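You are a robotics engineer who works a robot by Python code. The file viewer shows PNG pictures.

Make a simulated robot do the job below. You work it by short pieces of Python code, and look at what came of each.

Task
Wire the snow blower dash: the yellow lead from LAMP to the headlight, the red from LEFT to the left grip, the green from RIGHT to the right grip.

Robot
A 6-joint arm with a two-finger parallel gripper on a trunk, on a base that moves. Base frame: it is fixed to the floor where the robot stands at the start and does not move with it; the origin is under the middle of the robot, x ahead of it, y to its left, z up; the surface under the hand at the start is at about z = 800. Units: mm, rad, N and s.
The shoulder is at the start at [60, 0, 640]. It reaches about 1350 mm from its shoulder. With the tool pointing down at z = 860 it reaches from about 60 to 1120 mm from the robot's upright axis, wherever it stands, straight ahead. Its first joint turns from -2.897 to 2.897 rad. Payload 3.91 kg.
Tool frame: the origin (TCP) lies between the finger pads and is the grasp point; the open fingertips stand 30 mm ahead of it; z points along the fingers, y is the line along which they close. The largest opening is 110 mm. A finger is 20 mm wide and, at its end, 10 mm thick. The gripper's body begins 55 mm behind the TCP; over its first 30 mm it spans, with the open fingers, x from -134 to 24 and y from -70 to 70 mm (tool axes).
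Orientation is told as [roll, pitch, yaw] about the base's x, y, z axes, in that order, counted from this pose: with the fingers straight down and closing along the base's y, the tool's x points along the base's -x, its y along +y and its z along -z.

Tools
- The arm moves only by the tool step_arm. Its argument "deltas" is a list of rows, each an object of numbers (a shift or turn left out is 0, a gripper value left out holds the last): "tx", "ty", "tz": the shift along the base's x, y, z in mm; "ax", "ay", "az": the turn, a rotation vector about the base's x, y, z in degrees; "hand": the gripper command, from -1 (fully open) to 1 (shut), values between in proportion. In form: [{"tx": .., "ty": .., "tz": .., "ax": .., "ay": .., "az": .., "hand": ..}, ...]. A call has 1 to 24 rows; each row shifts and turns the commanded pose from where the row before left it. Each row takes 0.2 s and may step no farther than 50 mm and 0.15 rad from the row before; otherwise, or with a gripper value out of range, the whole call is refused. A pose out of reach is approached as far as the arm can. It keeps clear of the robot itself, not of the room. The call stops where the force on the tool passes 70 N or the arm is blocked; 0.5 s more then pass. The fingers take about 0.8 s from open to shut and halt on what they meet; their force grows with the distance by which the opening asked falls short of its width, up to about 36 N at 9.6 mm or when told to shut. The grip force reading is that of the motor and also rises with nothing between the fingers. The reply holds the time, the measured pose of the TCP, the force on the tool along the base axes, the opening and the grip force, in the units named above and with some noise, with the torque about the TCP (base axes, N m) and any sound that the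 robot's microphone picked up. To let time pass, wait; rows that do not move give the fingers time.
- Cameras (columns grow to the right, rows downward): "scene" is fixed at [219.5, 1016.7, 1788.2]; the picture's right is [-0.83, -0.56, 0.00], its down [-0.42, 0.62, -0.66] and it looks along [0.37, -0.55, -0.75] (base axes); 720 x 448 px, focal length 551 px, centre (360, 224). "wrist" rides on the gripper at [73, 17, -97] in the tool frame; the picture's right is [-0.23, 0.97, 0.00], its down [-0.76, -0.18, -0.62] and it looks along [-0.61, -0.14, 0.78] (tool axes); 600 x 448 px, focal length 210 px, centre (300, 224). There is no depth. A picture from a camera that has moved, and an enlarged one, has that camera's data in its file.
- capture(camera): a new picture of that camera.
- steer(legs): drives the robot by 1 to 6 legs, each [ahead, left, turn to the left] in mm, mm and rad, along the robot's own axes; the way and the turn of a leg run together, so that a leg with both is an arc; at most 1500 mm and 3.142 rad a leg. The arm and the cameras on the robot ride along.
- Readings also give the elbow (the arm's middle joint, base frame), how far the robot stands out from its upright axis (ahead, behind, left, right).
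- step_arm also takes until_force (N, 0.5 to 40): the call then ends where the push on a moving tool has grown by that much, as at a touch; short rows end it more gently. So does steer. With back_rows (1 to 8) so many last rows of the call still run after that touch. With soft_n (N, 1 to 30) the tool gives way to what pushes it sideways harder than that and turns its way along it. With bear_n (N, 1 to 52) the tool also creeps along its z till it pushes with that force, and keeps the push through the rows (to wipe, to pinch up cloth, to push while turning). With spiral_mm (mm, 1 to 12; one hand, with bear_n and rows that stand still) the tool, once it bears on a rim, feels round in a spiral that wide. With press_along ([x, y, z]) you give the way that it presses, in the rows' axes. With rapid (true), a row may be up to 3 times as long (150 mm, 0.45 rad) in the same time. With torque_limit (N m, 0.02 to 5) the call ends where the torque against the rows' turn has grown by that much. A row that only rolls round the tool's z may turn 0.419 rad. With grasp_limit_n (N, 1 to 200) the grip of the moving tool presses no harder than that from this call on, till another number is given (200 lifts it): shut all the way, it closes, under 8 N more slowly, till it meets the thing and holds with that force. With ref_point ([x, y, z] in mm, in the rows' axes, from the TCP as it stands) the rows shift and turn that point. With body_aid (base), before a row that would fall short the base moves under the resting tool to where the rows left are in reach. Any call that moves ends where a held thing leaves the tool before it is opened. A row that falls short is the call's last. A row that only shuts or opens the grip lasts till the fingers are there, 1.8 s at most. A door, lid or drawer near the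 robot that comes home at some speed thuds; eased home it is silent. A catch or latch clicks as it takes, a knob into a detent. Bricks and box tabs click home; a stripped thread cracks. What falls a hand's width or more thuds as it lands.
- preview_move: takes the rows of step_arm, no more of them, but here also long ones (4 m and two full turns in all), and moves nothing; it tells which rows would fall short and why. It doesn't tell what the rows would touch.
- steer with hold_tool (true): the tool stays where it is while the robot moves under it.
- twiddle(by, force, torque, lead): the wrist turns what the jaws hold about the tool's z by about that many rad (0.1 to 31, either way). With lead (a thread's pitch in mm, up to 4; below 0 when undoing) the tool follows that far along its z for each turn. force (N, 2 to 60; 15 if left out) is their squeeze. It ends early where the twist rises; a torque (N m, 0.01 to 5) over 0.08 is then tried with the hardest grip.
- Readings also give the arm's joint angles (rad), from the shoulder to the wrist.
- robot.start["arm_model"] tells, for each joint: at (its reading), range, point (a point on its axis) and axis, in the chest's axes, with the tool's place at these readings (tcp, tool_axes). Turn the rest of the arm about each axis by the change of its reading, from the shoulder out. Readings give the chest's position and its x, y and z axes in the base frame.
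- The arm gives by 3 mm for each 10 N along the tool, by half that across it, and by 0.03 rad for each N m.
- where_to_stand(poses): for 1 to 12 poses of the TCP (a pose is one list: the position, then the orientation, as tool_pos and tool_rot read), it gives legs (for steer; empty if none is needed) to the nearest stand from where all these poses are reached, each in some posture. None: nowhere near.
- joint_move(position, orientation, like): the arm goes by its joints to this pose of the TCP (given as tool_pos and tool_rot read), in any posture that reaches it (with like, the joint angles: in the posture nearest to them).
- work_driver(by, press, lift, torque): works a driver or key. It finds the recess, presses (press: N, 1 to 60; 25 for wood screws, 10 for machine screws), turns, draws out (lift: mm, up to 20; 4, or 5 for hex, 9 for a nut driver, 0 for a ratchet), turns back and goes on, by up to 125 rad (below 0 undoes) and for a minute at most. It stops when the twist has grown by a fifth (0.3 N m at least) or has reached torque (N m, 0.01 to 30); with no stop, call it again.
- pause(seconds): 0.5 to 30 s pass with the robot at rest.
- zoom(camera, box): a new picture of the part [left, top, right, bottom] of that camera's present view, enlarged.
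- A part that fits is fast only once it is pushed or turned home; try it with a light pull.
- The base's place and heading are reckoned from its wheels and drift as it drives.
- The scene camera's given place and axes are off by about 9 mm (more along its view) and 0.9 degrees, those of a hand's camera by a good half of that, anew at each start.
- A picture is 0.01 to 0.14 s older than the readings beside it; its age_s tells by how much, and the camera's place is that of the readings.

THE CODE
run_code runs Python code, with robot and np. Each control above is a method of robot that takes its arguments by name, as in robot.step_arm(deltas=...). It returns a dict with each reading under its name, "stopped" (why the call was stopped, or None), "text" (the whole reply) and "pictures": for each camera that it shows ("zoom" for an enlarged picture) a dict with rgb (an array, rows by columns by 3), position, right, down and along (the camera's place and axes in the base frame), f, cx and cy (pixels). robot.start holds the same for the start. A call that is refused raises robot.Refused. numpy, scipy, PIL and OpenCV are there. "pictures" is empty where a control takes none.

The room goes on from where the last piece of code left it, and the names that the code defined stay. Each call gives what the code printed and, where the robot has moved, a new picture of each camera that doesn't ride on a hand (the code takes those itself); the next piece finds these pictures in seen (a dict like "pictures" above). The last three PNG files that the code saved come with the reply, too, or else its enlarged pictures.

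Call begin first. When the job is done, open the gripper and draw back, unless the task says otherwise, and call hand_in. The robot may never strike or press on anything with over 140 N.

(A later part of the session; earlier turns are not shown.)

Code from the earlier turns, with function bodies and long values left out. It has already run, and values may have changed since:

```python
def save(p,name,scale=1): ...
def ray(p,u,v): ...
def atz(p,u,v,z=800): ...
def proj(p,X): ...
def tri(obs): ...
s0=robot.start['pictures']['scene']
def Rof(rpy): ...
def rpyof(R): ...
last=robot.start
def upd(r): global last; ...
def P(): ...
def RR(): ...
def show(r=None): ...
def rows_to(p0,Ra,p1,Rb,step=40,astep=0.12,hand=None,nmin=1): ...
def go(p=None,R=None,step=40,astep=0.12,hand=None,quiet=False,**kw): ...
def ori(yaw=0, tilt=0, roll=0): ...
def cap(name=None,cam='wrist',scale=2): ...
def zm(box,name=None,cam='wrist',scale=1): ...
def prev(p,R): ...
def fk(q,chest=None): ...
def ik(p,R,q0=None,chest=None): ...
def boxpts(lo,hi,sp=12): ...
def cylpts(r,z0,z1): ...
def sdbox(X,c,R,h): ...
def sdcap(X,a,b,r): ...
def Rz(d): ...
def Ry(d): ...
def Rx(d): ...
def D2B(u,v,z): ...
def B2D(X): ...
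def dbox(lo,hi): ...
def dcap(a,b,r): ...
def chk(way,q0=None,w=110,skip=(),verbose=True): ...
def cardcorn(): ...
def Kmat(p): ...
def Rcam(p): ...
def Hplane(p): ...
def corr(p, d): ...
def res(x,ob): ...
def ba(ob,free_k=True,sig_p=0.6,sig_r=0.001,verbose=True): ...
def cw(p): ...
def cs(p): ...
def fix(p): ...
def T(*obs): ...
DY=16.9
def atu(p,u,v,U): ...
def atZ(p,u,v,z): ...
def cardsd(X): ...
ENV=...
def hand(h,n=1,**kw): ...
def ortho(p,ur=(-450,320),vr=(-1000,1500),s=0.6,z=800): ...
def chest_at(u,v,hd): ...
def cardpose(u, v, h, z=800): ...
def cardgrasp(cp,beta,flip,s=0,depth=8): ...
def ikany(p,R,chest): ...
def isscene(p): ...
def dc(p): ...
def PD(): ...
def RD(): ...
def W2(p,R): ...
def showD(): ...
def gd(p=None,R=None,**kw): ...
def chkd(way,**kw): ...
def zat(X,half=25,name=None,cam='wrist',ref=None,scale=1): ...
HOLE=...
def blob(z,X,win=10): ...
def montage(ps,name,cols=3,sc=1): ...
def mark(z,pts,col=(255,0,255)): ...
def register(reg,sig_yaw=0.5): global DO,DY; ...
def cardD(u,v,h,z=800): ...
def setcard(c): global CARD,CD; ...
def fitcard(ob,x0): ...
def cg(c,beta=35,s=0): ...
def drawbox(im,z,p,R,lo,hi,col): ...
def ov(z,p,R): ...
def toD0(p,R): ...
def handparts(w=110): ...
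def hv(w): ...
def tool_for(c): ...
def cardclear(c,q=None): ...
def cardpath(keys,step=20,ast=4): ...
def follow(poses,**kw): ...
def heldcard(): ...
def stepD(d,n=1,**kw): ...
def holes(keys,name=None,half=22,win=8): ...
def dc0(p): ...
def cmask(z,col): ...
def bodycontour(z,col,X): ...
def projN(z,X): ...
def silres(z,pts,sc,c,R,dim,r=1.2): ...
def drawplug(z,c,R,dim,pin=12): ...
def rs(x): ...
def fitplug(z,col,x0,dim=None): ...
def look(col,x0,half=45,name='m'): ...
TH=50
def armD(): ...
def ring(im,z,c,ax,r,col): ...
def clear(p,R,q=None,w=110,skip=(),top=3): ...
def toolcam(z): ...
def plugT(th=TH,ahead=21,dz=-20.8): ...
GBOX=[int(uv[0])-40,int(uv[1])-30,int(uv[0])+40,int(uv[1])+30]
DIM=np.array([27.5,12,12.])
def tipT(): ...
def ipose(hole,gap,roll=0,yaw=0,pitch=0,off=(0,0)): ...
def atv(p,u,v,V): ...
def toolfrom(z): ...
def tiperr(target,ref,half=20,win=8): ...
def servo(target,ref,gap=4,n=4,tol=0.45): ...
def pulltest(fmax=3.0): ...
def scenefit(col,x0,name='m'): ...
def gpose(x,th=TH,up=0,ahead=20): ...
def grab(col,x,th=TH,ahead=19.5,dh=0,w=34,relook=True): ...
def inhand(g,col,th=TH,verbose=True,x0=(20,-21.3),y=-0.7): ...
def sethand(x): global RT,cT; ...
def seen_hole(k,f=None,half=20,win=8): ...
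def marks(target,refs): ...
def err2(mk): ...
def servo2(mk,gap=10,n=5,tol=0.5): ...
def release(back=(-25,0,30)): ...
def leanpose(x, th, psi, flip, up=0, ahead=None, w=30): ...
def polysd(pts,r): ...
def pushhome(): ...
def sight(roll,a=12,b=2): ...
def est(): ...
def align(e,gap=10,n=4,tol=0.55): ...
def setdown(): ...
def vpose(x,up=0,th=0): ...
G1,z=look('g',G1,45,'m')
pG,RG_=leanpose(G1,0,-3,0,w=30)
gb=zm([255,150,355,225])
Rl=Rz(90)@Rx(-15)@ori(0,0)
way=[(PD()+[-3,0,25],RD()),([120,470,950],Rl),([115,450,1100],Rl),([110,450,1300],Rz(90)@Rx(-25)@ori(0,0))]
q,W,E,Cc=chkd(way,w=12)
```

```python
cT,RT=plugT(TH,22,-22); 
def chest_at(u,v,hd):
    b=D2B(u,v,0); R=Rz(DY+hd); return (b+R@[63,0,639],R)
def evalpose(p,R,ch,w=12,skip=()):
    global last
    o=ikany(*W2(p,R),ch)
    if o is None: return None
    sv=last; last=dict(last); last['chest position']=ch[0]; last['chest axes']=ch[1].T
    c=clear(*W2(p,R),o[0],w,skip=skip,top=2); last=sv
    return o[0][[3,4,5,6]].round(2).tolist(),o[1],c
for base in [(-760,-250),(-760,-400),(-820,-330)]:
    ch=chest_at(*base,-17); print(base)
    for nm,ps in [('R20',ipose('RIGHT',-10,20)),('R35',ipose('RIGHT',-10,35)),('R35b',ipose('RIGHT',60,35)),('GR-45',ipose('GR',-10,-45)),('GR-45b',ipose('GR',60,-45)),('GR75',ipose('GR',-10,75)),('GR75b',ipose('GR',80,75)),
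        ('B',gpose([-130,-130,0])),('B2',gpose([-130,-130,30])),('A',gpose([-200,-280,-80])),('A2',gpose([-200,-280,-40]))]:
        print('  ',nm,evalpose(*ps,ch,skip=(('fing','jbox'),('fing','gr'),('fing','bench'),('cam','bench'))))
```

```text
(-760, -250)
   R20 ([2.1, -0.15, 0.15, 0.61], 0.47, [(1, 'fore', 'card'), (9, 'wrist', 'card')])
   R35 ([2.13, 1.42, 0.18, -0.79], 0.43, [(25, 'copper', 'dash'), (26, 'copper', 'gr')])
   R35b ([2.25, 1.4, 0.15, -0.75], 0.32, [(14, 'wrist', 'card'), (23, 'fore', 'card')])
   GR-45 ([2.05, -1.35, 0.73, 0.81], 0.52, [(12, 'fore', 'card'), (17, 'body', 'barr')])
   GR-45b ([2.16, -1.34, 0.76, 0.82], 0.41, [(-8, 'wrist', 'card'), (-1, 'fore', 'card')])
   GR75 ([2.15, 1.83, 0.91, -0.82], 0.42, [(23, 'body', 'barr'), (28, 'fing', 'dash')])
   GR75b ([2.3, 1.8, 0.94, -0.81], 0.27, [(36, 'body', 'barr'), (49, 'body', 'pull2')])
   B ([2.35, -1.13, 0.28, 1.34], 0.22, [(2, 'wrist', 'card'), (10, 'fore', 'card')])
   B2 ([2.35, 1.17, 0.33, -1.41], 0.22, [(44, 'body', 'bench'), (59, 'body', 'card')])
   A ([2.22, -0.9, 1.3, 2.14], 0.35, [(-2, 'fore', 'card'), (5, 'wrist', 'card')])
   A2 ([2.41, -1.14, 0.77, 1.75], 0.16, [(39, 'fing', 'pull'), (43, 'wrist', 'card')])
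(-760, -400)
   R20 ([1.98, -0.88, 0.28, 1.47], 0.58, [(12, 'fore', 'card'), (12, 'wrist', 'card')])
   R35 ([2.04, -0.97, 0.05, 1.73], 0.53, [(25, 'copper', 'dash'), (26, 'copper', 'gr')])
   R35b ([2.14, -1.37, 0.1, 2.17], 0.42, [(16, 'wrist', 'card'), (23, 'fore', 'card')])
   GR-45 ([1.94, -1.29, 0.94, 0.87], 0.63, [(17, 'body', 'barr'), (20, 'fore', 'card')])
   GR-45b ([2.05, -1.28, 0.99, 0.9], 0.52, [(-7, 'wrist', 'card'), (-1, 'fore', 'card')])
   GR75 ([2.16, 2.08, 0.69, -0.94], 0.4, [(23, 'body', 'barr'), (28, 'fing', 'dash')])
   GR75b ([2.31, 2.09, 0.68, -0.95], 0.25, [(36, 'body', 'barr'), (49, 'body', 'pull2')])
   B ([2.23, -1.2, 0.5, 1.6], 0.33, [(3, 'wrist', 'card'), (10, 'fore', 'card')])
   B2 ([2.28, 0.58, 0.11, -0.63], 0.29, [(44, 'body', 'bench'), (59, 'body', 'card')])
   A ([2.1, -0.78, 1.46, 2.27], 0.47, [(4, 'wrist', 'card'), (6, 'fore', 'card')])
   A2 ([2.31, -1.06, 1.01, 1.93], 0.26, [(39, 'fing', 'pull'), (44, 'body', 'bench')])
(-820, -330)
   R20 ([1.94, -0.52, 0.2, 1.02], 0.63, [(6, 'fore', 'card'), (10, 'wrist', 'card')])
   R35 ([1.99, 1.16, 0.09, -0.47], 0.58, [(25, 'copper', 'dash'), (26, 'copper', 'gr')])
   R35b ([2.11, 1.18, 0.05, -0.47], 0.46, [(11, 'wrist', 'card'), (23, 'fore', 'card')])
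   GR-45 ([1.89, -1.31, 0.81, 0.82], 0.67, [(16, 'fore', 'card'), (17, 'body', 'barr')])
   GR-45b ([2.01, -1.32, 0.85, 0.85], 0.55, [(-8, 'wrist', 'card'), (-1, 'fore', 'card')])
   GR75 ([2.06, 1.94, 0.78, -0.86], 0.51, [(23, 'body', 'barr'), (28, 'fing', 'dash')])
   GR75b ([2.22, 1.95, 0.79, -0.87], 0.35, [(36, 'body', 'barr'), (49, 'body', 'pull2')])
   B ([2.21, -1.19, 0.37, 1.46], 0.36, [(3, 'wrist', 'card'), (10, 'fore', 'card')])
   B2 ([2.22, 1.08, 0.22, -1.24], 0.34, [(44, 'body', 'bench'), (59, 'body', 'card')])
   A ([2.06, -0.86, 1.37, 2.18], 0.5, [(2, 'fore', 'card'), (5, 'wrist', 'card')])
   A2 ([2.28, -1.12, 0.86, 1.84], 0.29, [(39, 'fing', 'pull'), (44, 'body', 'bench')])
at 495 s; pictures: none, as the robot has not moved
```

```python
for base in [(-790,-60),(-790,-130),(-740,-130)]:
    ch=chest_at(*base,-17); print(base)
    for nm,ps in [('R40',ipose('RIGHT',-10,40)),('R40b',ipose('RIGHT',60,40)),('R40c',ipose('RIGHT',110,40,off=(-40,0))),('GR75',ipose('GR',-10,75)),('GR80',ipose('GR',-10,80)),('GR80b',ipose('GR',80,80)),
        ('B',gpose([-110,-140,15])),('B2',gpose([-110,-130,40])),('A',gpose([-200,-290,-60])),('A2',gpose([-200,-290,-30])),('A3',gpose([-200,-290,0]))]:
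        print('  ',nm,evalpose(*ps,ch,w=20,skip=(('fing','jbox'),('fing','gr'),('fing','bench'),('cam','bench'))))
```

```text
(-790, -60)
   R40 ([2.11, 1.47, 0.54, -0.97], 0.46, [(17, 'copper', 'gr'), (20, 'copper', 'dash')])
   R40b ([2.23, 1.47, 0.56, -0.98], 0.34, [(28, 'wrist', 'card'), (30, 'fore', 'card')])
   R40c ([2.29, 1.42, 0.65, -0.99], 0.27, [(17, 'cam', 'card'), (38, 'body', 'card')])
   GR75 ([1.97, 1.63, 1.15, -0.74], 0.6, [(23, 'body', 'barr'), (28, 'fing', 'dash')])
   GR80 ([1.98, 1.69, 1.19, -0.71], 0.59, [(28, 'body', 'barr'), (29, 'fing', 'dash')])
   GR80b ([2.13, 1.65, 1.26, -0.73], 0.44, [(40, 'body', 'pull2'), (43, 'body', 'barr')])
   B ([2.28, 1.2, 0.4, -1.5], 0.29, [(44, 'body', 'bench'), (49, 'body', 'card')])
   B2 ([2.19, 1.14, 0.8, -1.8], 0.37, [(44, 'body', 'bench'), (62, 'flange', 'bench')])
   A ([2.3, -1.17, 0.73, 1.75], 0.26, [(5, 'wrist', 'card'), (16, 'fore', 'card')])
   A2 ([2.38, -0.98, 0.2, 1.11], 0.18, [(25, 'fing', 'pull'), (38, 'fing', 'pull2')])
   A3 ([2.36, 1.19, 0.43, -1.52], 0.21, [(0, 'body', 'pull2'), (22, 'fing', 'pull')])
(-790, -130)
   R40 ([2.12, 1.52, 0.43, -0.95], 0.45, [(17, 'copper', 'gr'), (20, 'copper', 'dash')])
   R40b ([2.24, 1.53, 0.43, -0.96], 0.33, [(27, 'wrist', 'card'), (33, 'fore', 'card')])
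   R40c ([2.31, 1.47, 0.52, -0.96], 0.25, [(17, 'cam', 'card'), (38, 'body', 'card')])
   GR75 ([2.03, 1.7, 1.06, -0.76], 0.54, [(23, 'body', 'barr'), (28, 'fing', 'dash')])
   GR80 ([2.04, 1.75, 1.11, -0.74], 0.53, [(28, 'body', 'barr'), (29, 'fing', 'dash')])
   GR80b ([2.19, 1.72, 1.16, -0.75], 0.38, [(40, 'body', 'pull2'), (43, 'body', 'barr')])
   B ([2.3, 1.15, 0.28, -1.36], 0.27, [(44, 'body', 'bench'), (49, 'body', 'card')])
   B2 ([2.22, 1.17, 0.7, -1.74], 0.34, [(44, 'body', 'bench'), (62, 'flange', 'bench')])
   A ([2.31, -1.13, 0.84, 1.82], 0.26, [(6, 'wrist', 'card'), (16, 'fore', 'card')])
   A2 ([2.41, -1.13, 0.33, 1.37], 0.16, [(25, 'fing', 'pull'), (38, 'fing', 'pull2')])
   A3 ([2.41, 1.12, 0.32, -1.35], 0.16, [(0, 'body', 'pull2'), (22, 'fing', 'pull')])
(-740, -130)
   R40 ([2.2, 1.53, 0.43, -0.96], 0.36, [(17, 'copper', 'gr'), (20, 'copper', 'dash')])
   R40b ([2.32, 1.51, 0.43, -0.94], 0.25, [(27, 'wrist', 'card'), (33, 'fore', 'card')])
   R40c ([2.39, 1.44, 0.53, -0.92], 0.18, [(17, 'cam', 'card'), (38, 'body', 'card')])
   GR75 ([2.11, 1.68, 1.09, -0.77], 0.45, [(23, 'body', 'barr'), (28, 'fing', 'dash')])
   GR80 ([2.13, 1.74, 1.14, -0.75], 0.44, [(28, 'body', 'barr'), (29, 'fing', 'dash')])
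   GR80b ([2.27, 1.69, 1.2, -0.75], 0.3, [(40, 'body', 'pull2'), (43, 'body', 'barr')])
   B ([2.38, 1.13, 0.3, -1.34], 0.19, [(44, 'body', 'bench'), (49, 'body', 'card')])
   B2 ([2.31, 1.16, 0.72, -1.74], 0.26, [(44, 'body', 'bench'), (62, 'flange', 'bench')])
   A ([2.39, -1.12, 0.85, 1.81], 0.18, [(6, 'wrist', 'card'), (16, 'fore', 'card')])
   A2 ([2.48, -1.05, 0.32, 1.27], 0.09, [(25, 'fing', 'pull'), (38, 'fing', 'pull2')])
   A3 ([2.47, 1.09, 0.37, -1.35], 0.09, [(0, 'body', 'pull2'), (22, 'fing', 'pull')])
at 495 s; pictures: none, as the robot has not moved
```

```python
way=[([-100,440,1330],Rz(90)@Rx(-20)@ori(0,0)),([-135,390,1400],ori(0,30)),([-140,150,1420],ori(0,30))]
q,W,E,Cc=chkd(way,w=12)
if W>0.05 and E<1:
    gd(*way[0],step=14); gd(*way[1],step=12,astep=0.08); upd(robot.pause(seconds=1.5))
    f=dc(cap('f'))
```

```text
[ 566.  755. 1330.] q [-0.71  0.    0.    1.1  -0.14  1.72 -1.2 ] margin 0.29 err 0 clear [(107, 'upper', 'card'), (116, 'body', 'window'), (121, 'fing', 'window')]
   [ 548.  696. 1400.] q [-0.67 -0.07  0.    1.05 -0.18  1.66  0.3 ] margin 0.29 err 0 clear [(167, 'upper', 'card'), (194, 'upper', 'bench'), (252, 'upper', 'board')]
   [ 614.  466. 1420.] q [-0.09 -0.09  0.    1.02  0.11  1.69 -0.17] margin 0.31 err 0 clear [(180, 'upper', 'card'), (205, 'upper', 'bench'), (268, 'upper', 'board')]
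D pos [ -98.8  438.3 1329.6] rpy [-20.2   0.2  90.1] F [ 0.3 -0.9  0. ] T [-0.01 -0.03  0.  ] w 11.7 g 35.9 stop None []
D pos [-135.3  391.4 1399.2] rpy [ -0.1 -30.    0.3] F [-0.   0.5  0.1] T [ 0.01 -0.   -0.01] w 11.7 g 35.6 stop None []
at 506 s; pictures: scene, f.png
```

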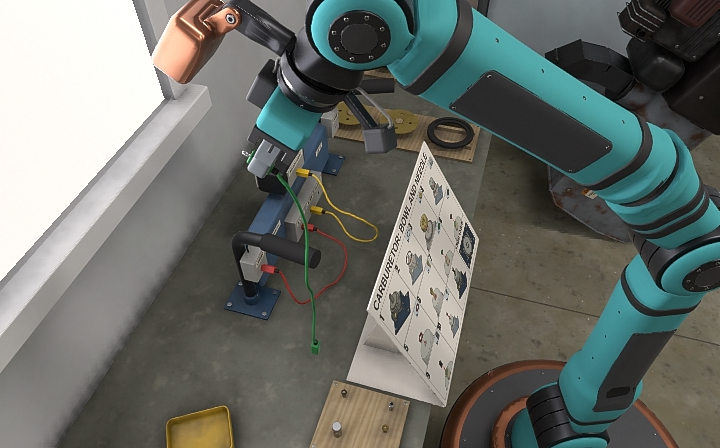

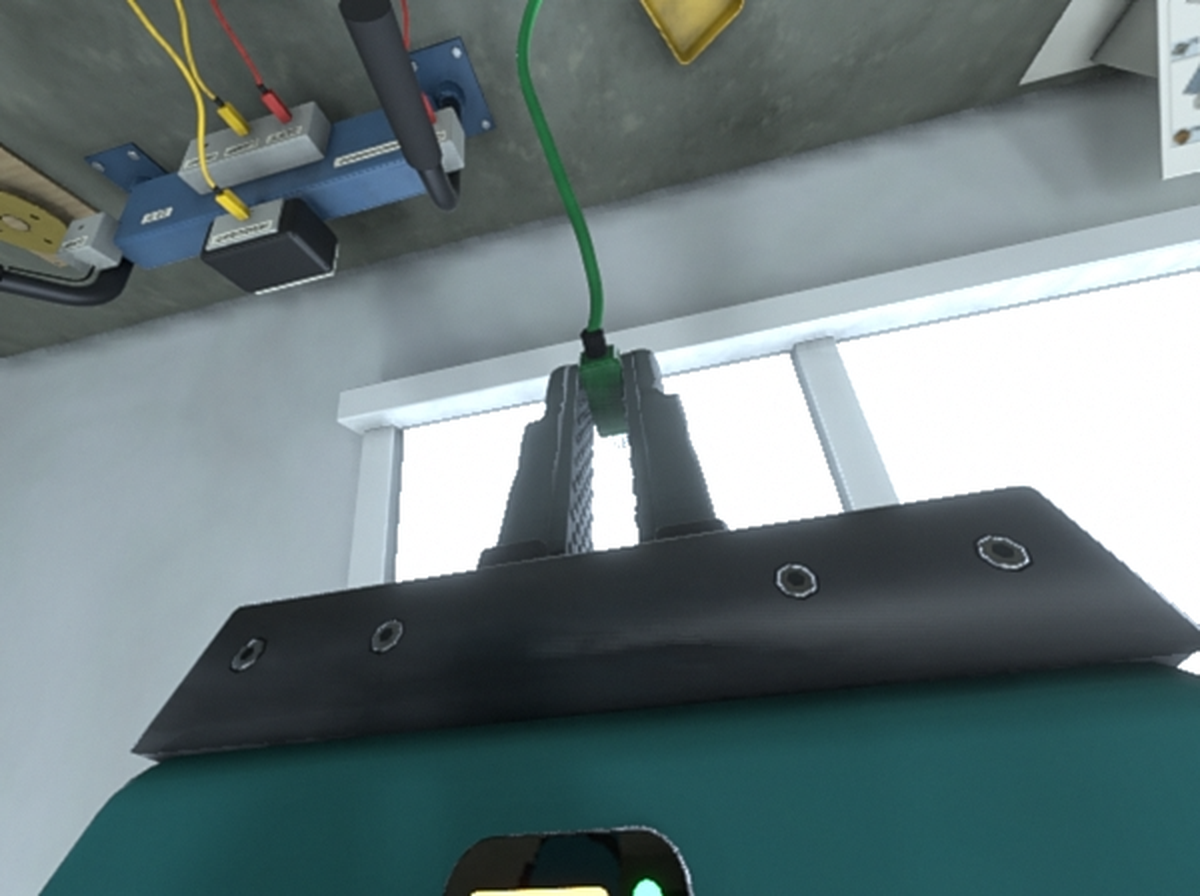

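```python
hp=atv(dc(s0),315,348,386); print(hp)
du=-182-hp[0]
way=[(PD()+[du,0,15],ori(0,30)),([PD()[0]+du,-170,1415],ori(0,30))]
q,W,E,Cc=chkd(way,w=12)
if W>0.05 and E<1 and abs(du)<45:
    gd(*way[0],step=8); gd(*way[1],step=14); upd(robot.pause(seconds=1.0))
    bx=np.array(last['robot x, y, heading']); tgt=D2B(-790,-100,0); d=tgt[:2]-bx[:2]; print(d)
    r=upd(robot.steer(legs=[[float(d[0]),float(d[1]),0]],hold_tool=True)); print(r['text']); showD()
    upd(robot.pause(seconds=1.0)); f=dc(cap('f'))
```

```text
[-156.98  386.    972.88]
   [ 523.  690. 1414.] q [-0.7  -0.09  0.    1.03 -0.19  1.7   0.32] margin 0.3 err 0.1 clear [(180, 'upper', 'card'), (206, 'upper', 'bench'), (268, 'upper', 'board')]
   [ 689.  154. 1415.] q [ 0.51  0.19  0.    0.7   0.39  1.85 -0.63] margin 0.15 err 0 clear [(144, 'upper', 'card'), (171, 'upper', 'bench'), (251, 'upper', 'board')]
D pos [-161.8  389.8 1414.7] rpy [ -0.1 -29.9  -0. ] F [ 0.7 -0.3 -0.2] T [-0.03 -0.04 -0.03] w 11.7 g 35.1 stop None []
D pos [-159.8 -171.9 1414.1] rpy [ -0.1 -30.1  -0.1] F [-0.5  0.5 -1.2] T [-0.04  0.   -0.02] w 11.7 g 35.2 stop None []
[  18.93 -366.88]
time_s: 528.6
tool_pos: [687.0, 139.7, 1414.8]
tool_rot: [0.001, -0.529, 0.293]
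contact_force: [0.2, -1.2, -0.7]
wrist_torque: [-0.01, -0.03, -0.03]
gripper_width: 11.7
grip_force: 35.4
joint angles: [-0.202, 0.016, 0.0, 0.922, 0.051, 1.676, -0.08]
elbow: [179.5, 32.7, 1234.9]
robot x, y, heading: [60.8, 19.9, -0.003]
stands out: [721.0, 305.0, 305.0, 305.0]
chest position: [126.0, 19.1, 639.5]
chest axes: [[1.0, -0.0085, -0.0027], [0.0085, 1.0, -0.0004], [0.0028, 0.0004, 1.0]]
D pos [-167.  -183.  1414.8] rpy [  0.1 -30.3  -0.5] F [-0.2 -1.2 -0.7] T [-0.02 -0.03 -0.03] w 11.7 g 35.4 stop None []
at 530 s; pictures: scene, f.png
```

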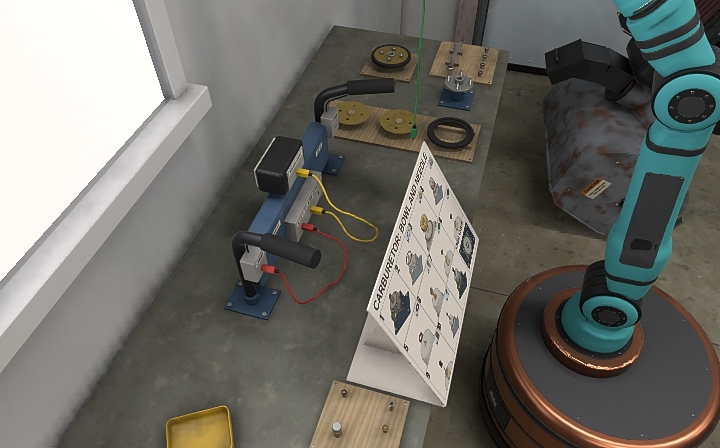

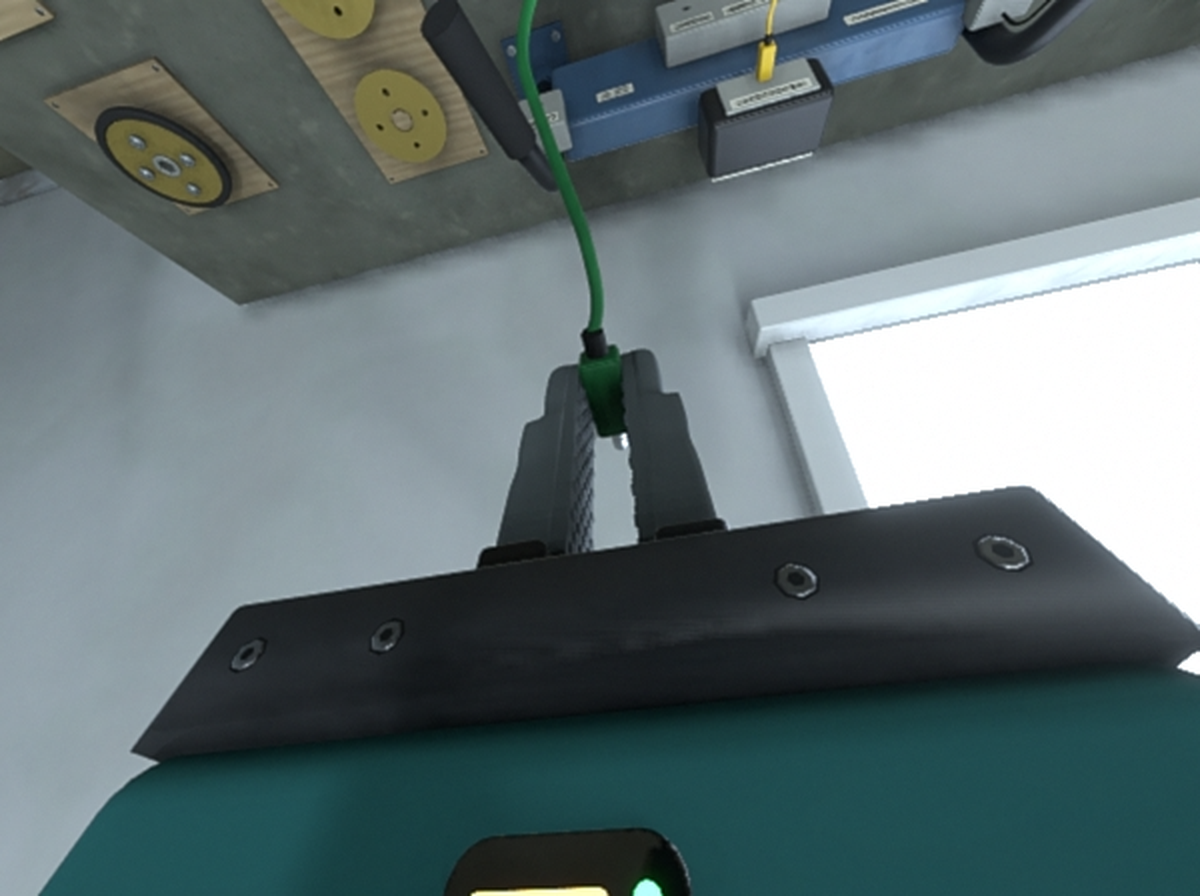

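```python
way=[([-150,-150,1290],ori(0,14))]
q,W,E,Cc=chkd(way,w=12)
gd(*way[0],step=12,astep=0.05); upd(robot.pause(seconds=1.0))
HOLE['GR']=[12.5,-229,930]
ra,ia=holes(['RIGHT','GR'],'f',half=22,win=16); montage(ia,'m',2); print([(k,b) for k,z,b in ra])
```

```text
[ 693.  176. 1290.] q [-0.28  0.02  0.    1.15  0.01  1.73 -0.03] margin 0.28 err 0 clear [(217, 'fing', 'barr'), (219, 'fing', 'card'), (266, 'upper', 'card')]
D pos [-151.9 -152.6 1290.6] rpy [ -0.1 -14.2   0. ] F [ 0.4  0.7 -0.7] T [-0.   -0.04 -0.01] w 11.7 g 35.5 stop None []
[('RIGHT', (np.float64(288.1423841059603), np.float64(210.93543046357615), np.float64(4.6385370259448235))), ('GR', (np.float64(267.67173252279633), np.float64(201.03647416413372), np.float64(4.773905939749164)))]
at 535 s; pictures: scene, f.png, m.png
```

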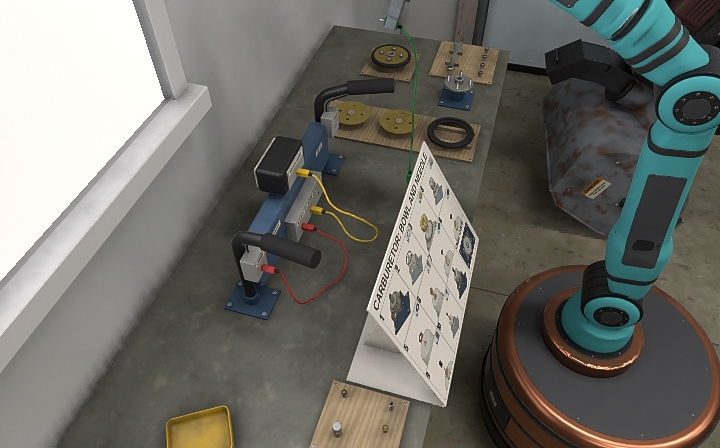

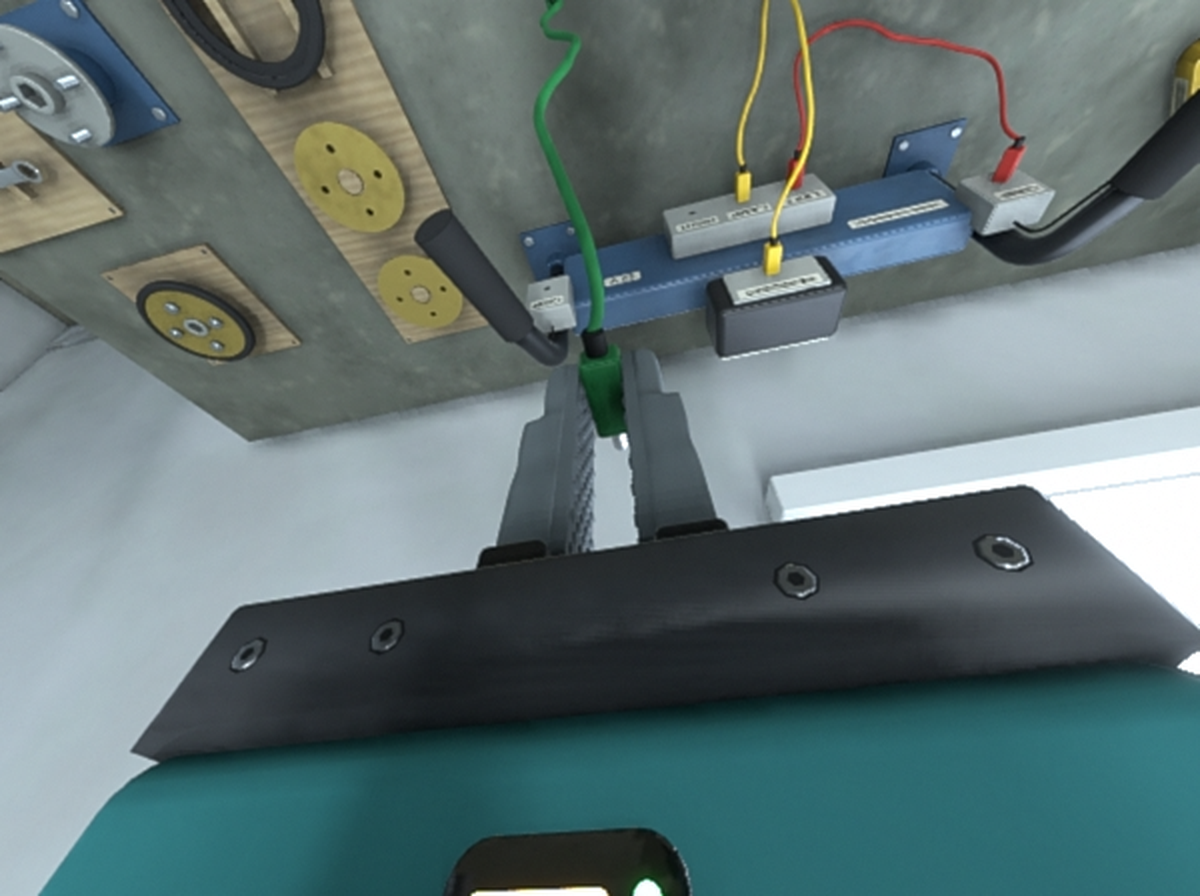

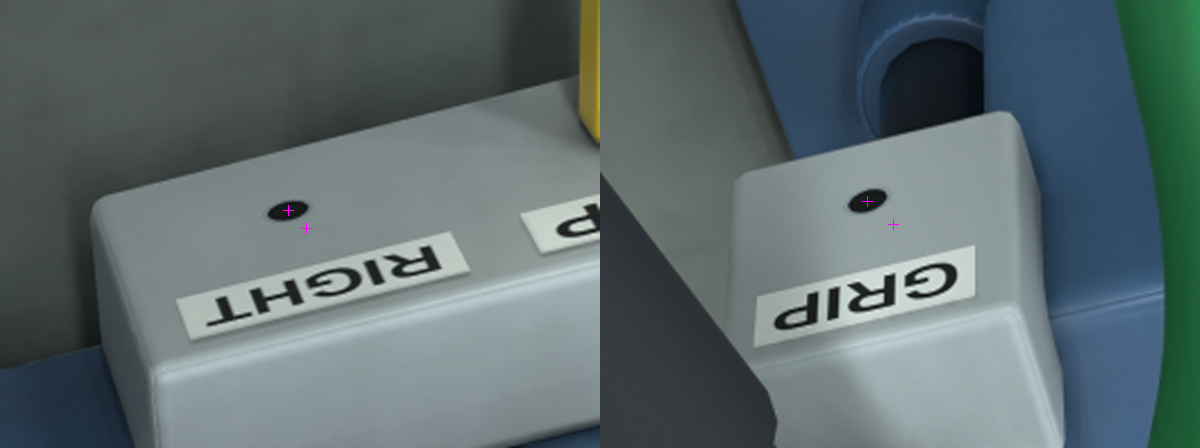

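```python
register(ra,0.3); setcard(CD); showD()
A_=atv(dc(seen['scene']),409,177,PD()[1]-6); print(A_)
dz=A_[2]-24-800; p0=PD()
p1=p0+[-178-A_[0],-288-A_[1],-dz+3]; print(p1)
way=[(p1+[0,0,30],ori(0,14)),(p1,ori(0,14)),(p1+[-55,25,-35],ori(0,12)),([-250,-225,1120],ori(5,8)),([-235,-175,1010],ori(10,4)),([-175,-160,900],ori(12,0)),([-140,-152,850],ori(12,0))]
q,W,E,Cc=chkd(way,w=12)
```

```text
reg [789.69 360.14  16.98] change [-2.62 -3.8  -0.26] res mm [-0.  -0.4  0.   0.5 -0.6]
D pos [-147.6 -150.4 1290.6] rpy [ -0.1 -14.1   0.3] F [ 0.1  0.9 -0.6] T [-0.02 -0.01 -0.03] w 11.7 g 35.3 stop None []
[-194.09 -156.41  877.32]
[-131.46 -282.   1240.28]
   [ 746.   52. 1270.] q [-0.04  0.06  0.    1.14  0.06  1.7  -0.25] margin 0.29 err 0 clear [(172, 'fing', 'barr'), (256, 'body', 'barr'), (256, 'upper', 'card')]
   [ 746.   52. 1240.] q [-0.04  0.03  0.    1.23  0.06  1.64 -0.25] margin 0.34 err 0 clear [(143, 'fing', 'barr'), (227, 'body', 'barr'), (248, 'fing', 'postr')]
   [ 686.   60. 1205.] q [-0.07 -0.08  0.    1.42  0.05  1.6  -0.23] margin 0.38 err 0 clear [(123, 'fing', 'barr'), (204, 'fing', 'card'), (206, 'body', 'barr')]
   [ 616.   72. 1120.] q [-0.1  -0.2   0.    1.69  0.04  1.52 -0.29] margin 0.42 err 0 clear [(107, 'fing', 'barr'), (158, 'fing', 'card'), (159, 'copper', 'barr')]
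   [ 616.  124. 1010.] q [-0.22 -0.18  0.    1.86  0.02  1.39 -0.27] margin 0.51 err 0 clear [(38, 'body', 'card'), (53, 'copper', 'barr'), (78, 'body', 'barr')]
   [669. 156. 900.] q [-0.26 -0.03  0.    1.92 -0.    1.25 -0.26] margin 0.64 err 0 clear [(36, 'body', 'card'), (52, 'copper', 'barr'), (54, 'flange', 'card')]
   [700. 174. 850.] q [-0.27  0.05  0.    1.93 -0.    1.16 -0.24] margin 0.64 err 0 clear [(18, 'copper', 'jbox'), (20, 'fing', 'bench'), (27, 'copper', 'dash')]
at 535 s; pictures: none, as the robot has not moved
```

```python
gd(*way[0],step=10); upd(robot.pause(seconds=1.5)); gd(*way[1],step=8); gd(*way[2],step=8); a=dc(zm([320,60,500,220],cam='scene'))
gd(*way[3],step=12); gd(*way[4],step=12); b=dc(zm([320,60,500,220],cam='scene'))
gd(*way[5],step=12); gd(*way[6],step=10); c_=dc(zm([320,60,500,220],cam='scene')); f=dc(cap())
montage([a,b,c_,f],'m',2)
```

```text
D pos [-130.3 -282.4 1269.5] rpy [ -0.1 -14.2   0.3] F [-0.1 -0.8 -0.3] T [ 0.    0.   -0.03] w 11.7 g 36.3 stop None []
D pos [-130.4 -281.6 1237.7] rpy [ -0.1 -14.2  -0.3] F [ 0.8  0.7 -0.6] T [-0.01 -0.03  0.01] w 11.7 g 35.5 stop None []
D pos [-186.7 -256.9 1205.5] rpy [ -0.3 -12.    0.2] F [ 0.4 -0.2 -0.5] T [ 0.01 -0.    0.05] w 11.7 g 35.4 stop None []
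D pos [-249.3 -226.4 1118.1] rpy [ 0.1 -7.7  4.8] F [-0.5 -0.5  0.3] T [ 0.03 -0.04  0.06] w 11.7 g 35.5 stop None []
D pos [-235.3 -175.7 1013.3] rpy [ 0.3 -4.2  9.9] F [ 0.5  0.6 -0.7] T [ 0.02 -0.02 -0.01] w 11.7 g 35.9 stop None []
D pos [-174.8 -157.8  900. ] rpy [-0.2  0.2 12.1] F [-0.3 -0.2  0.6] T [-0.01  0.   -0.04] w 11.7 g 35.1 stop None []
D pos [-141.  -152.9  847.8] rpy [-0.3  0.2 12.1] F [-0.4 -0.2 -0.2] T [ 0.02 -0.02  0.  ] w 11.7 g 35.8 stop None []
at 554 s; pictures: scene, m.png
```

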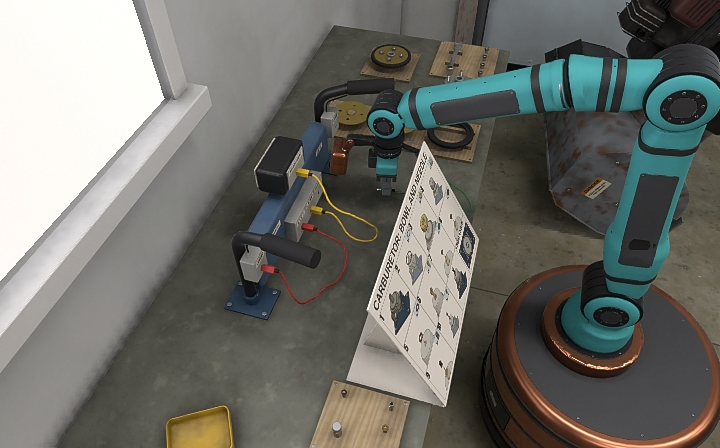

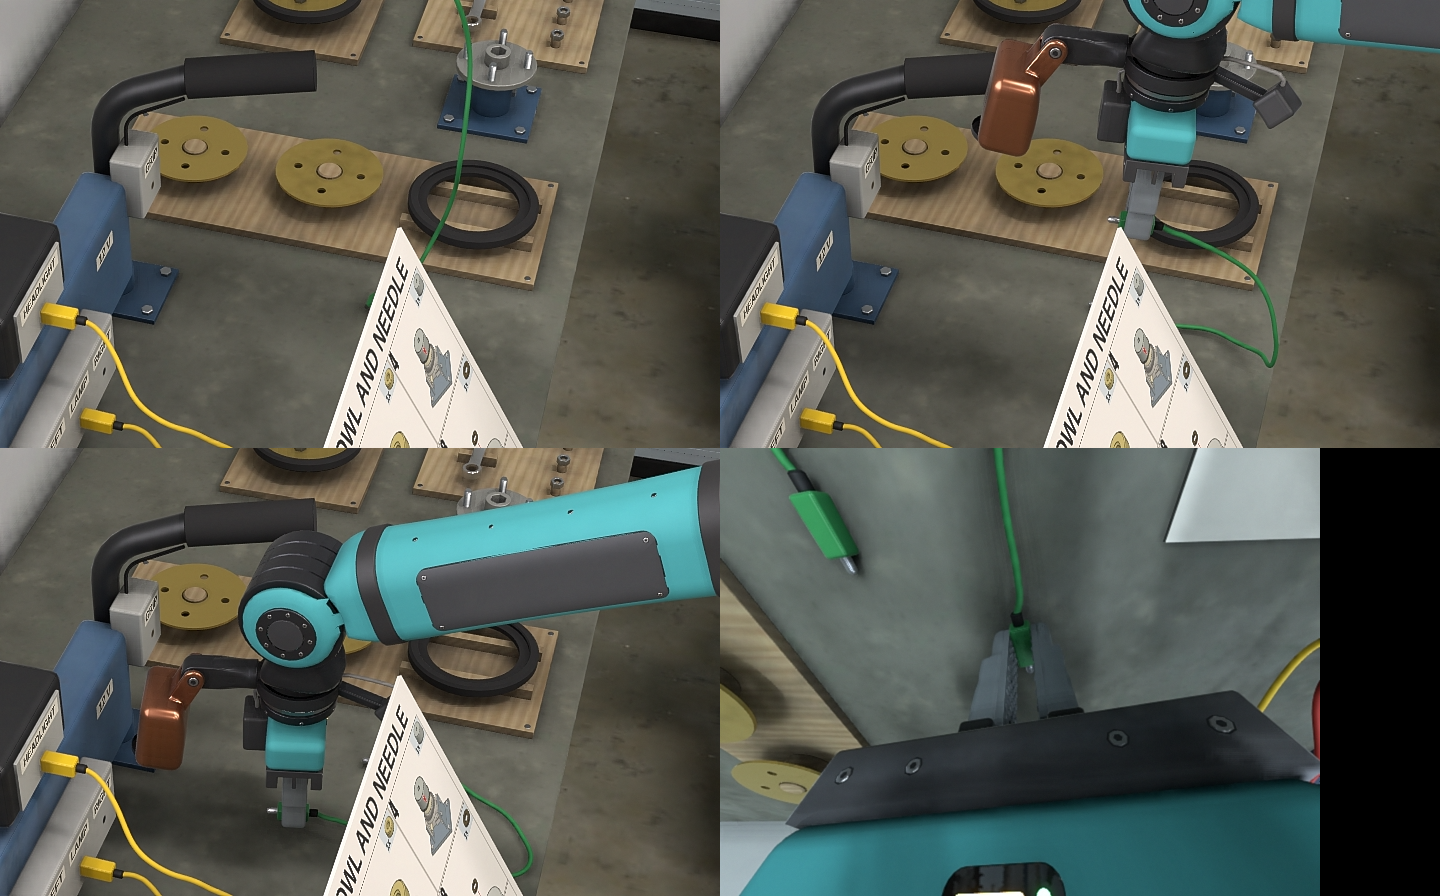

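```python
a=atz(f,105,527-448,806); print('A',a)
r=stepD([0,0,-20],12,until_force=2.5)
upd(robot.step_arm(deltas=[dict(hand=hv(w)) for w in (12,15,20,26,34,34)])); showD()
gd(PD()+[-5,0,35],step=10)
GB,z=look('g',[-141,-152,12],50,'g')
GA,z=look('g',[a[0],a[1],0],50,'m')
xg=GB+[0,0,3]
way=[gpose(xg,25,35),gpose(xg,TH,20),gpose(xg)]
q,W,E,Cc=chkd(way,w=34,skip=(('fing','bench'),))
```

```text
A [-205.57 -256.5   806.  ]
D pos [-139.8 -153.2  832.4] rpy [-0.2  0.2 12.1] F [-0.6  0.1  0. ] T [ 0.02  0.   -0.01] w 11.7 g 35.3 stop stopped in row 12: the force on the tool changed by as much as was asked; the commanded pose now lies on the row's line, as far along as the tool got []
D pos [-139.9 -151.5  832.3] rpy [-0.1 -0.2 12. ] F [ 1.  -0.2 -1. ] T [ 0.02  0.   -0.01] w 33.4 g 0.0 stop None []
D pos [-146.5 -152.9  868.8] rpy [-0.1 -0.2 12. ] F [ 0.1 -0.7  0.7] T [0.02 0.02 0.  ] w 33.4 g 0.1 stop None []
plug [-141.73 -150.97   -6.1 ] fit 0.24
plug [-205.78 -255.37    7.  ] fit 0.32
   [679. 170. 867.] q [-0.28 -0.13  0.    2.12 -0.02  0.71  0.04] margin 0.44 err 0 clear [(9, 'wrist', 'card'), (25, 'fore', 'card'), (33, 'cam', 'card')]
   [679. 170. 847.] q [-0.29 -0.2   0.    2.33 -0.2   0.14  0.22] margin 0.24 err 0 clear [(9, 'wrist', 'card'), (25, 'fore', 'card'), (35, 'cam', 'card')]
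   [679. 170. 827.] q [-0.29 -0.18  0.    2.35 -0.28  0.1   0.3 ] margin 0.21 err 0 clear [(8, 'wrist', 'card'), (17, 'cam', 'bench'), (23, 'fore', 'card')]
at 561 s; pictures: scene, g.png, m.png
```

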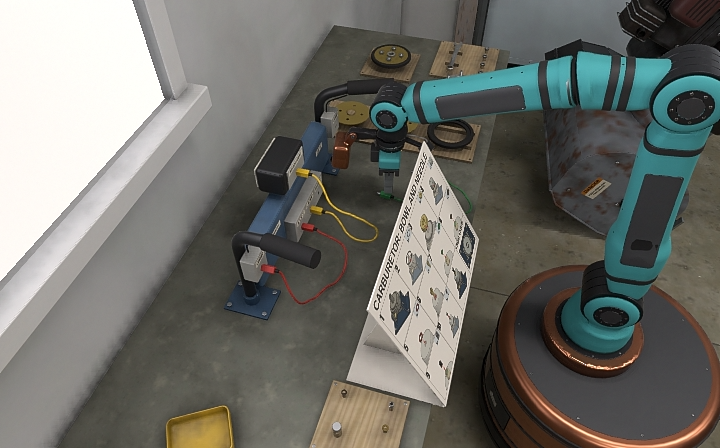

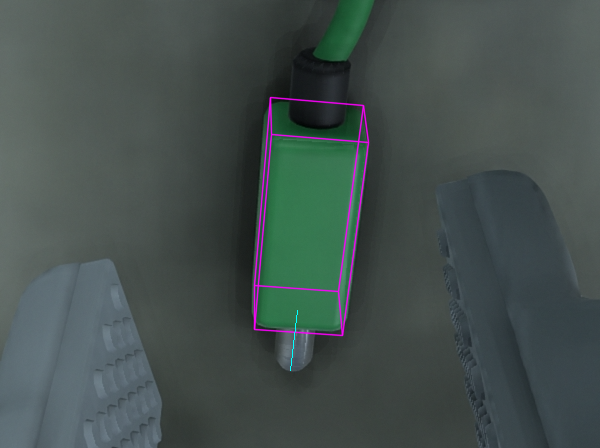

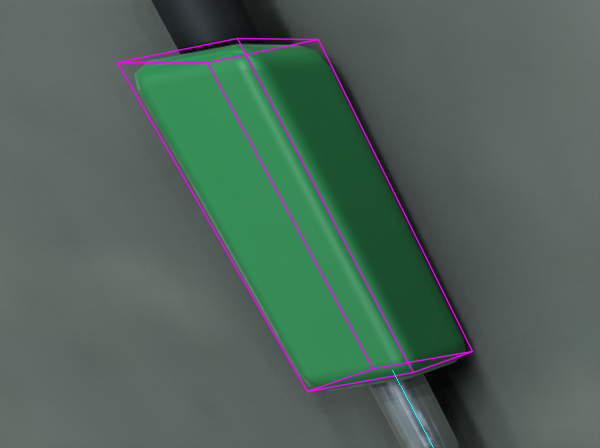

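```python
xg=GB+[0,0,15]
way=[gpose(xg,25,35),gpose(xg,TH,20),gpose(xg)]
q,W,E,Cc=chkd(way,w=36,skip=(('fing','bench'),))
if Cc>15:
    gd(*way[0],step=15,astep=0.08)
    x=grab('g',GB,ahead=21,dh=15,w=36)
    if x is not None:
        stepD([0,0,15],3); upd(robot.pause(seconds=0.5)); g1b=zm(GBOX); xb_,im=inhand(g1b,'g'); sethand(xb_)
        sB=zat(PD()+RD()@cT,25,cam='scene',ref=dc(s0))
        montage([im,drawplug(sB,PD()+RD()@cT,RD()@RT,DIM,10)],'m',2,1.2)
```

```text
[680. 166. 867.] q [-0.24 -0.12  0.    2.12  0.14  0.73 -0.31] margin 0.45 err 0 clear [(29, 'wrist', 'card'), (44, 'fore', 'card'), (55, 'copper', 'barr')]
   [680. 166. 847.] q [-0.2  -0.19  0.    2.32  0.92  0.25 -1.08] margin 0.24 err 0 clear [(34, 'wrist', 'card'), (50, 'fore', 'card'), (53, 'flange', 'card')]
   [680. 166. 827.] q [-0.2  -0.17  0.    2.35  1.07  0.23 -1.23] margin 0.22 err 0 clear [(17, 'cam', 'bench'), (44, 'body', 'bench'), (48, 'wrist', 'card')]
D pos [-161.2 -153.8  865. ] rpy [  0.1 -24.6   9.1] F [0.3 0.5 0.6] T [ 0.02 -0.04  0.  ] w 33.4 g 0.1 stop None []
D pos [-160.9 -153.8  848.1] rpy [ -0.5 -50.    9.3] F [-0.2 -0.4  0.4] T [0.03 0.01 0.02] w 35.5 g 0.0 stop None []
plug [-143.4  -151.44   -4.52] fit 0.14
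D pos [-165.5 -155.3  834.1] rpy [  0.5 -50.4   9. ] F [ 0.2 -0.1  0.1] T [-0.02  0.01  0.02] w 35.5 g 0.0 stop None []
D pos [-163.1 -156.2  832.5] rpy [  0.5 -50.4   9. ] F [-0.5  0.5  0.2] T [-0.01  0.    0.02] w 35.5 g 0.0 stop None []
D pos [-163.6 -155.5  826.4] rpy [  0.4 -50.4   9.2] F [-0.2  1.7  0.7] T [ 0.01 -0.02  0.  ] w 35.5 g 0.0 stop stopped in row 8: the force on the tool changed by as much as was asked; the commanded pose now lies on the row's line, as far along as the tool got []
D pos [-162.7 -155.2  828.3] rpy [  0.5 -50.4   8.9] F [-0.3 -0.4 -0.3] T [-0.01  0.01  0.02] w 35.5 g 0.1 stop None []
D pos [-163.2 -154.9  828.6] rpy [  0.7 -50.1   8.9] F [-0.3  0.6  0. ] T [ 0.   -0.03  0.01] w 12.0 g 35.6 stop None []
D pos [-163.8 -154.7  842.7] rpy [  0.7 -50.1   8.9] F [0.  0.  0.8] T [ 0.01 -0.    0.  ] w 12.0 g 35.6 stop None []
in hand [ 20.96 -21.99] 0.21 148
at 573 s; pictures: scene, g.png, m.png
```

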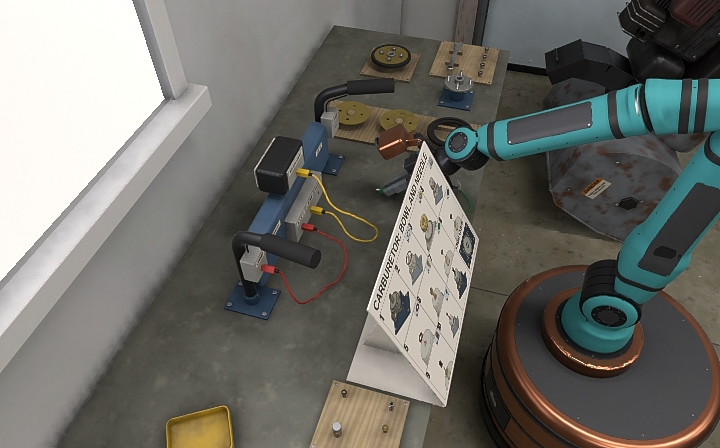

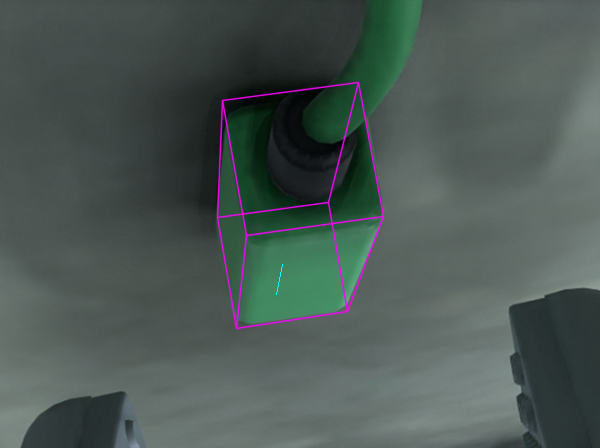

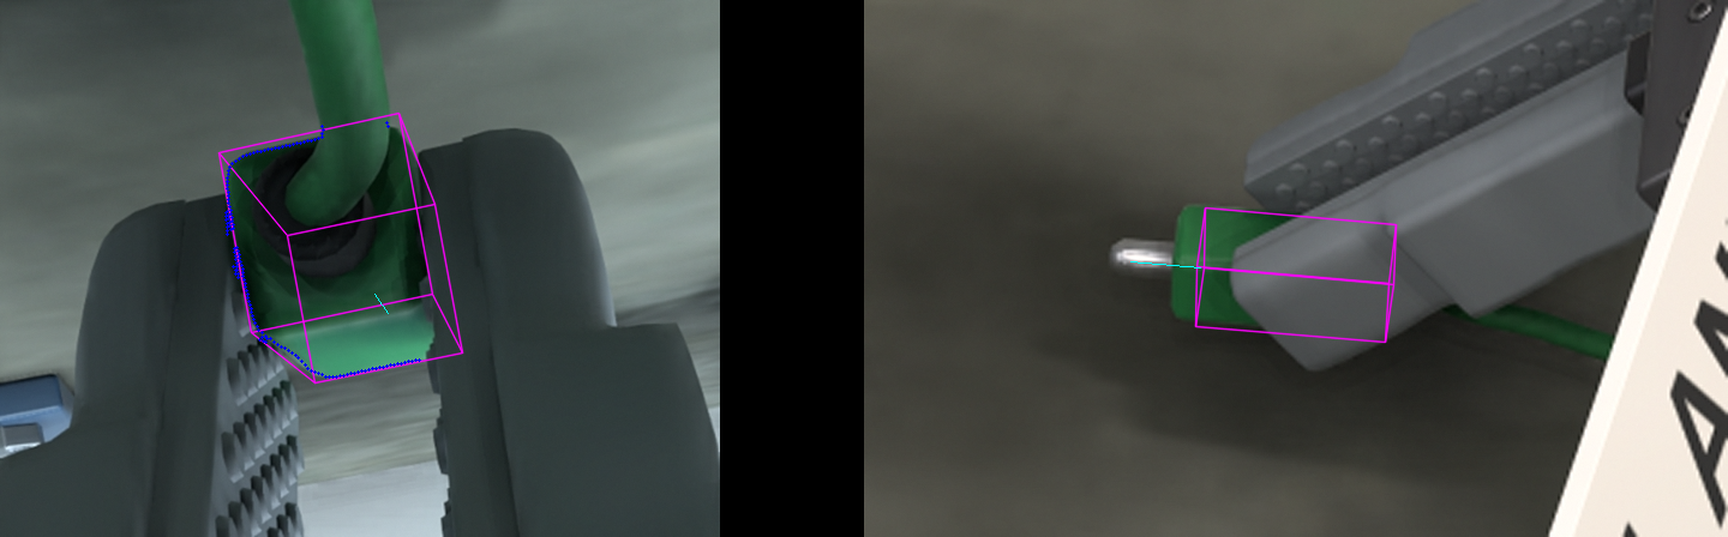

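```python
roll=39
way=[ipose('RIGHT',100,15,6,off=(-90,0)),ipose('RIGHT',60,roll,off=(-35,0)),ipose('RIGHT',35,roll,off=(0,-3)),ipose('RIGHT',17,roll,off=sight(roll,12,4))]
q,W,E,Cc=chkd(way,w=12); chkd([ipose('RIGHT',-10,roll)],q0=q,w=12,skip=(('fing','jbox'),))
if Cc>10:
    for wv in way: gd(*wv,step=12,astep=0.06)
    upd(robot.pause(seconds=0.5)); f=dc(cap('f')); z=zat(HOLE['RIGHT'],20); g2=zm(GBOX); x_,im=inhand(g2,'g',x0=xb_)
    montage([mark(z,[HOLE['RIGHT']]),im],'m',2); print(blob(z,HOLE['RIGHT'],8))
```

```text
[697. 170. 889.] q [-0.14 -0.18  0.    2.24  1.02  0.44 -0.95] margin 0.27 err 0 clear [(15, 'copper', 'barr'), (59, 'fing', 'bench'), (62, 'body', 'card')]
   [719. 230. 885.] q [-0.19 -0.1   0.    2.22  1.47  0.51 -0.97] margin 0.33 err 0 clear [(11, 'copper', 'barr'), (53, 'cam', 'card'), (56, 'fing', 'bench')]
   [733. 271. 882.] q [-0.27 -0.06  0.    2.19  1.51  0.45 -0.97] margin 0.36 err 0 clear [(30, 'fore', 'card'), (31, 'wrist', 'card'), (37, 'fing', 'yloop')]
   [747. 287. 878.] q [-0.29 -0.02  0.    2.16  1.53  0.43 -0.98] margin 0.39 err 0 clear [(19, 'fore', 'card'), (22, 'fing', 'yplug'), (25, 'fing', 'yloop')]
   [776. 284. 885.] q [-0.27  0.01  0.    2.11  1.49  0.44 -0.94] margin 0.43 err 0 clear [(18, 'copper', 'gr'), (20, 'copper', 'dash'), (28, 'fore', 'card')]
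D pos [-144.2 -153.   889.3] rpy [ 22.6 -47.8 -10.9] F [-0.1  0.3 -0.1] T [-0.01  0.01 -0.02] w 12.0 g 35.7 stop None []
D pos [-105.1 -105.2  885. ] rpy [ 51.3 -36.6 -36.7] F [ 0.6  1.  -0.6] T [0. 0. 0.] w 12.0 g 36.0 stop None []
D pos [-80.9 -67.9 880.5] rpy [ 51.3 -36.6 -36.6] F [-0.  -0.1 -0.3] T [-0.01  0.01 -0.01] w 12.0 g 35.9 stop None []
D pos [-61.3 -57.1 879.5] rpy [ 52.  -36.4 -37.5] F [0.6 0.3 0.1] T [ 0.01 -0.01 -0.02] w 12.0 g 35.1 stop None []
in hand [ 20.46 -21.61] 0.09 95
None
at 579 s; pictures: scene, f.png, m.png
```

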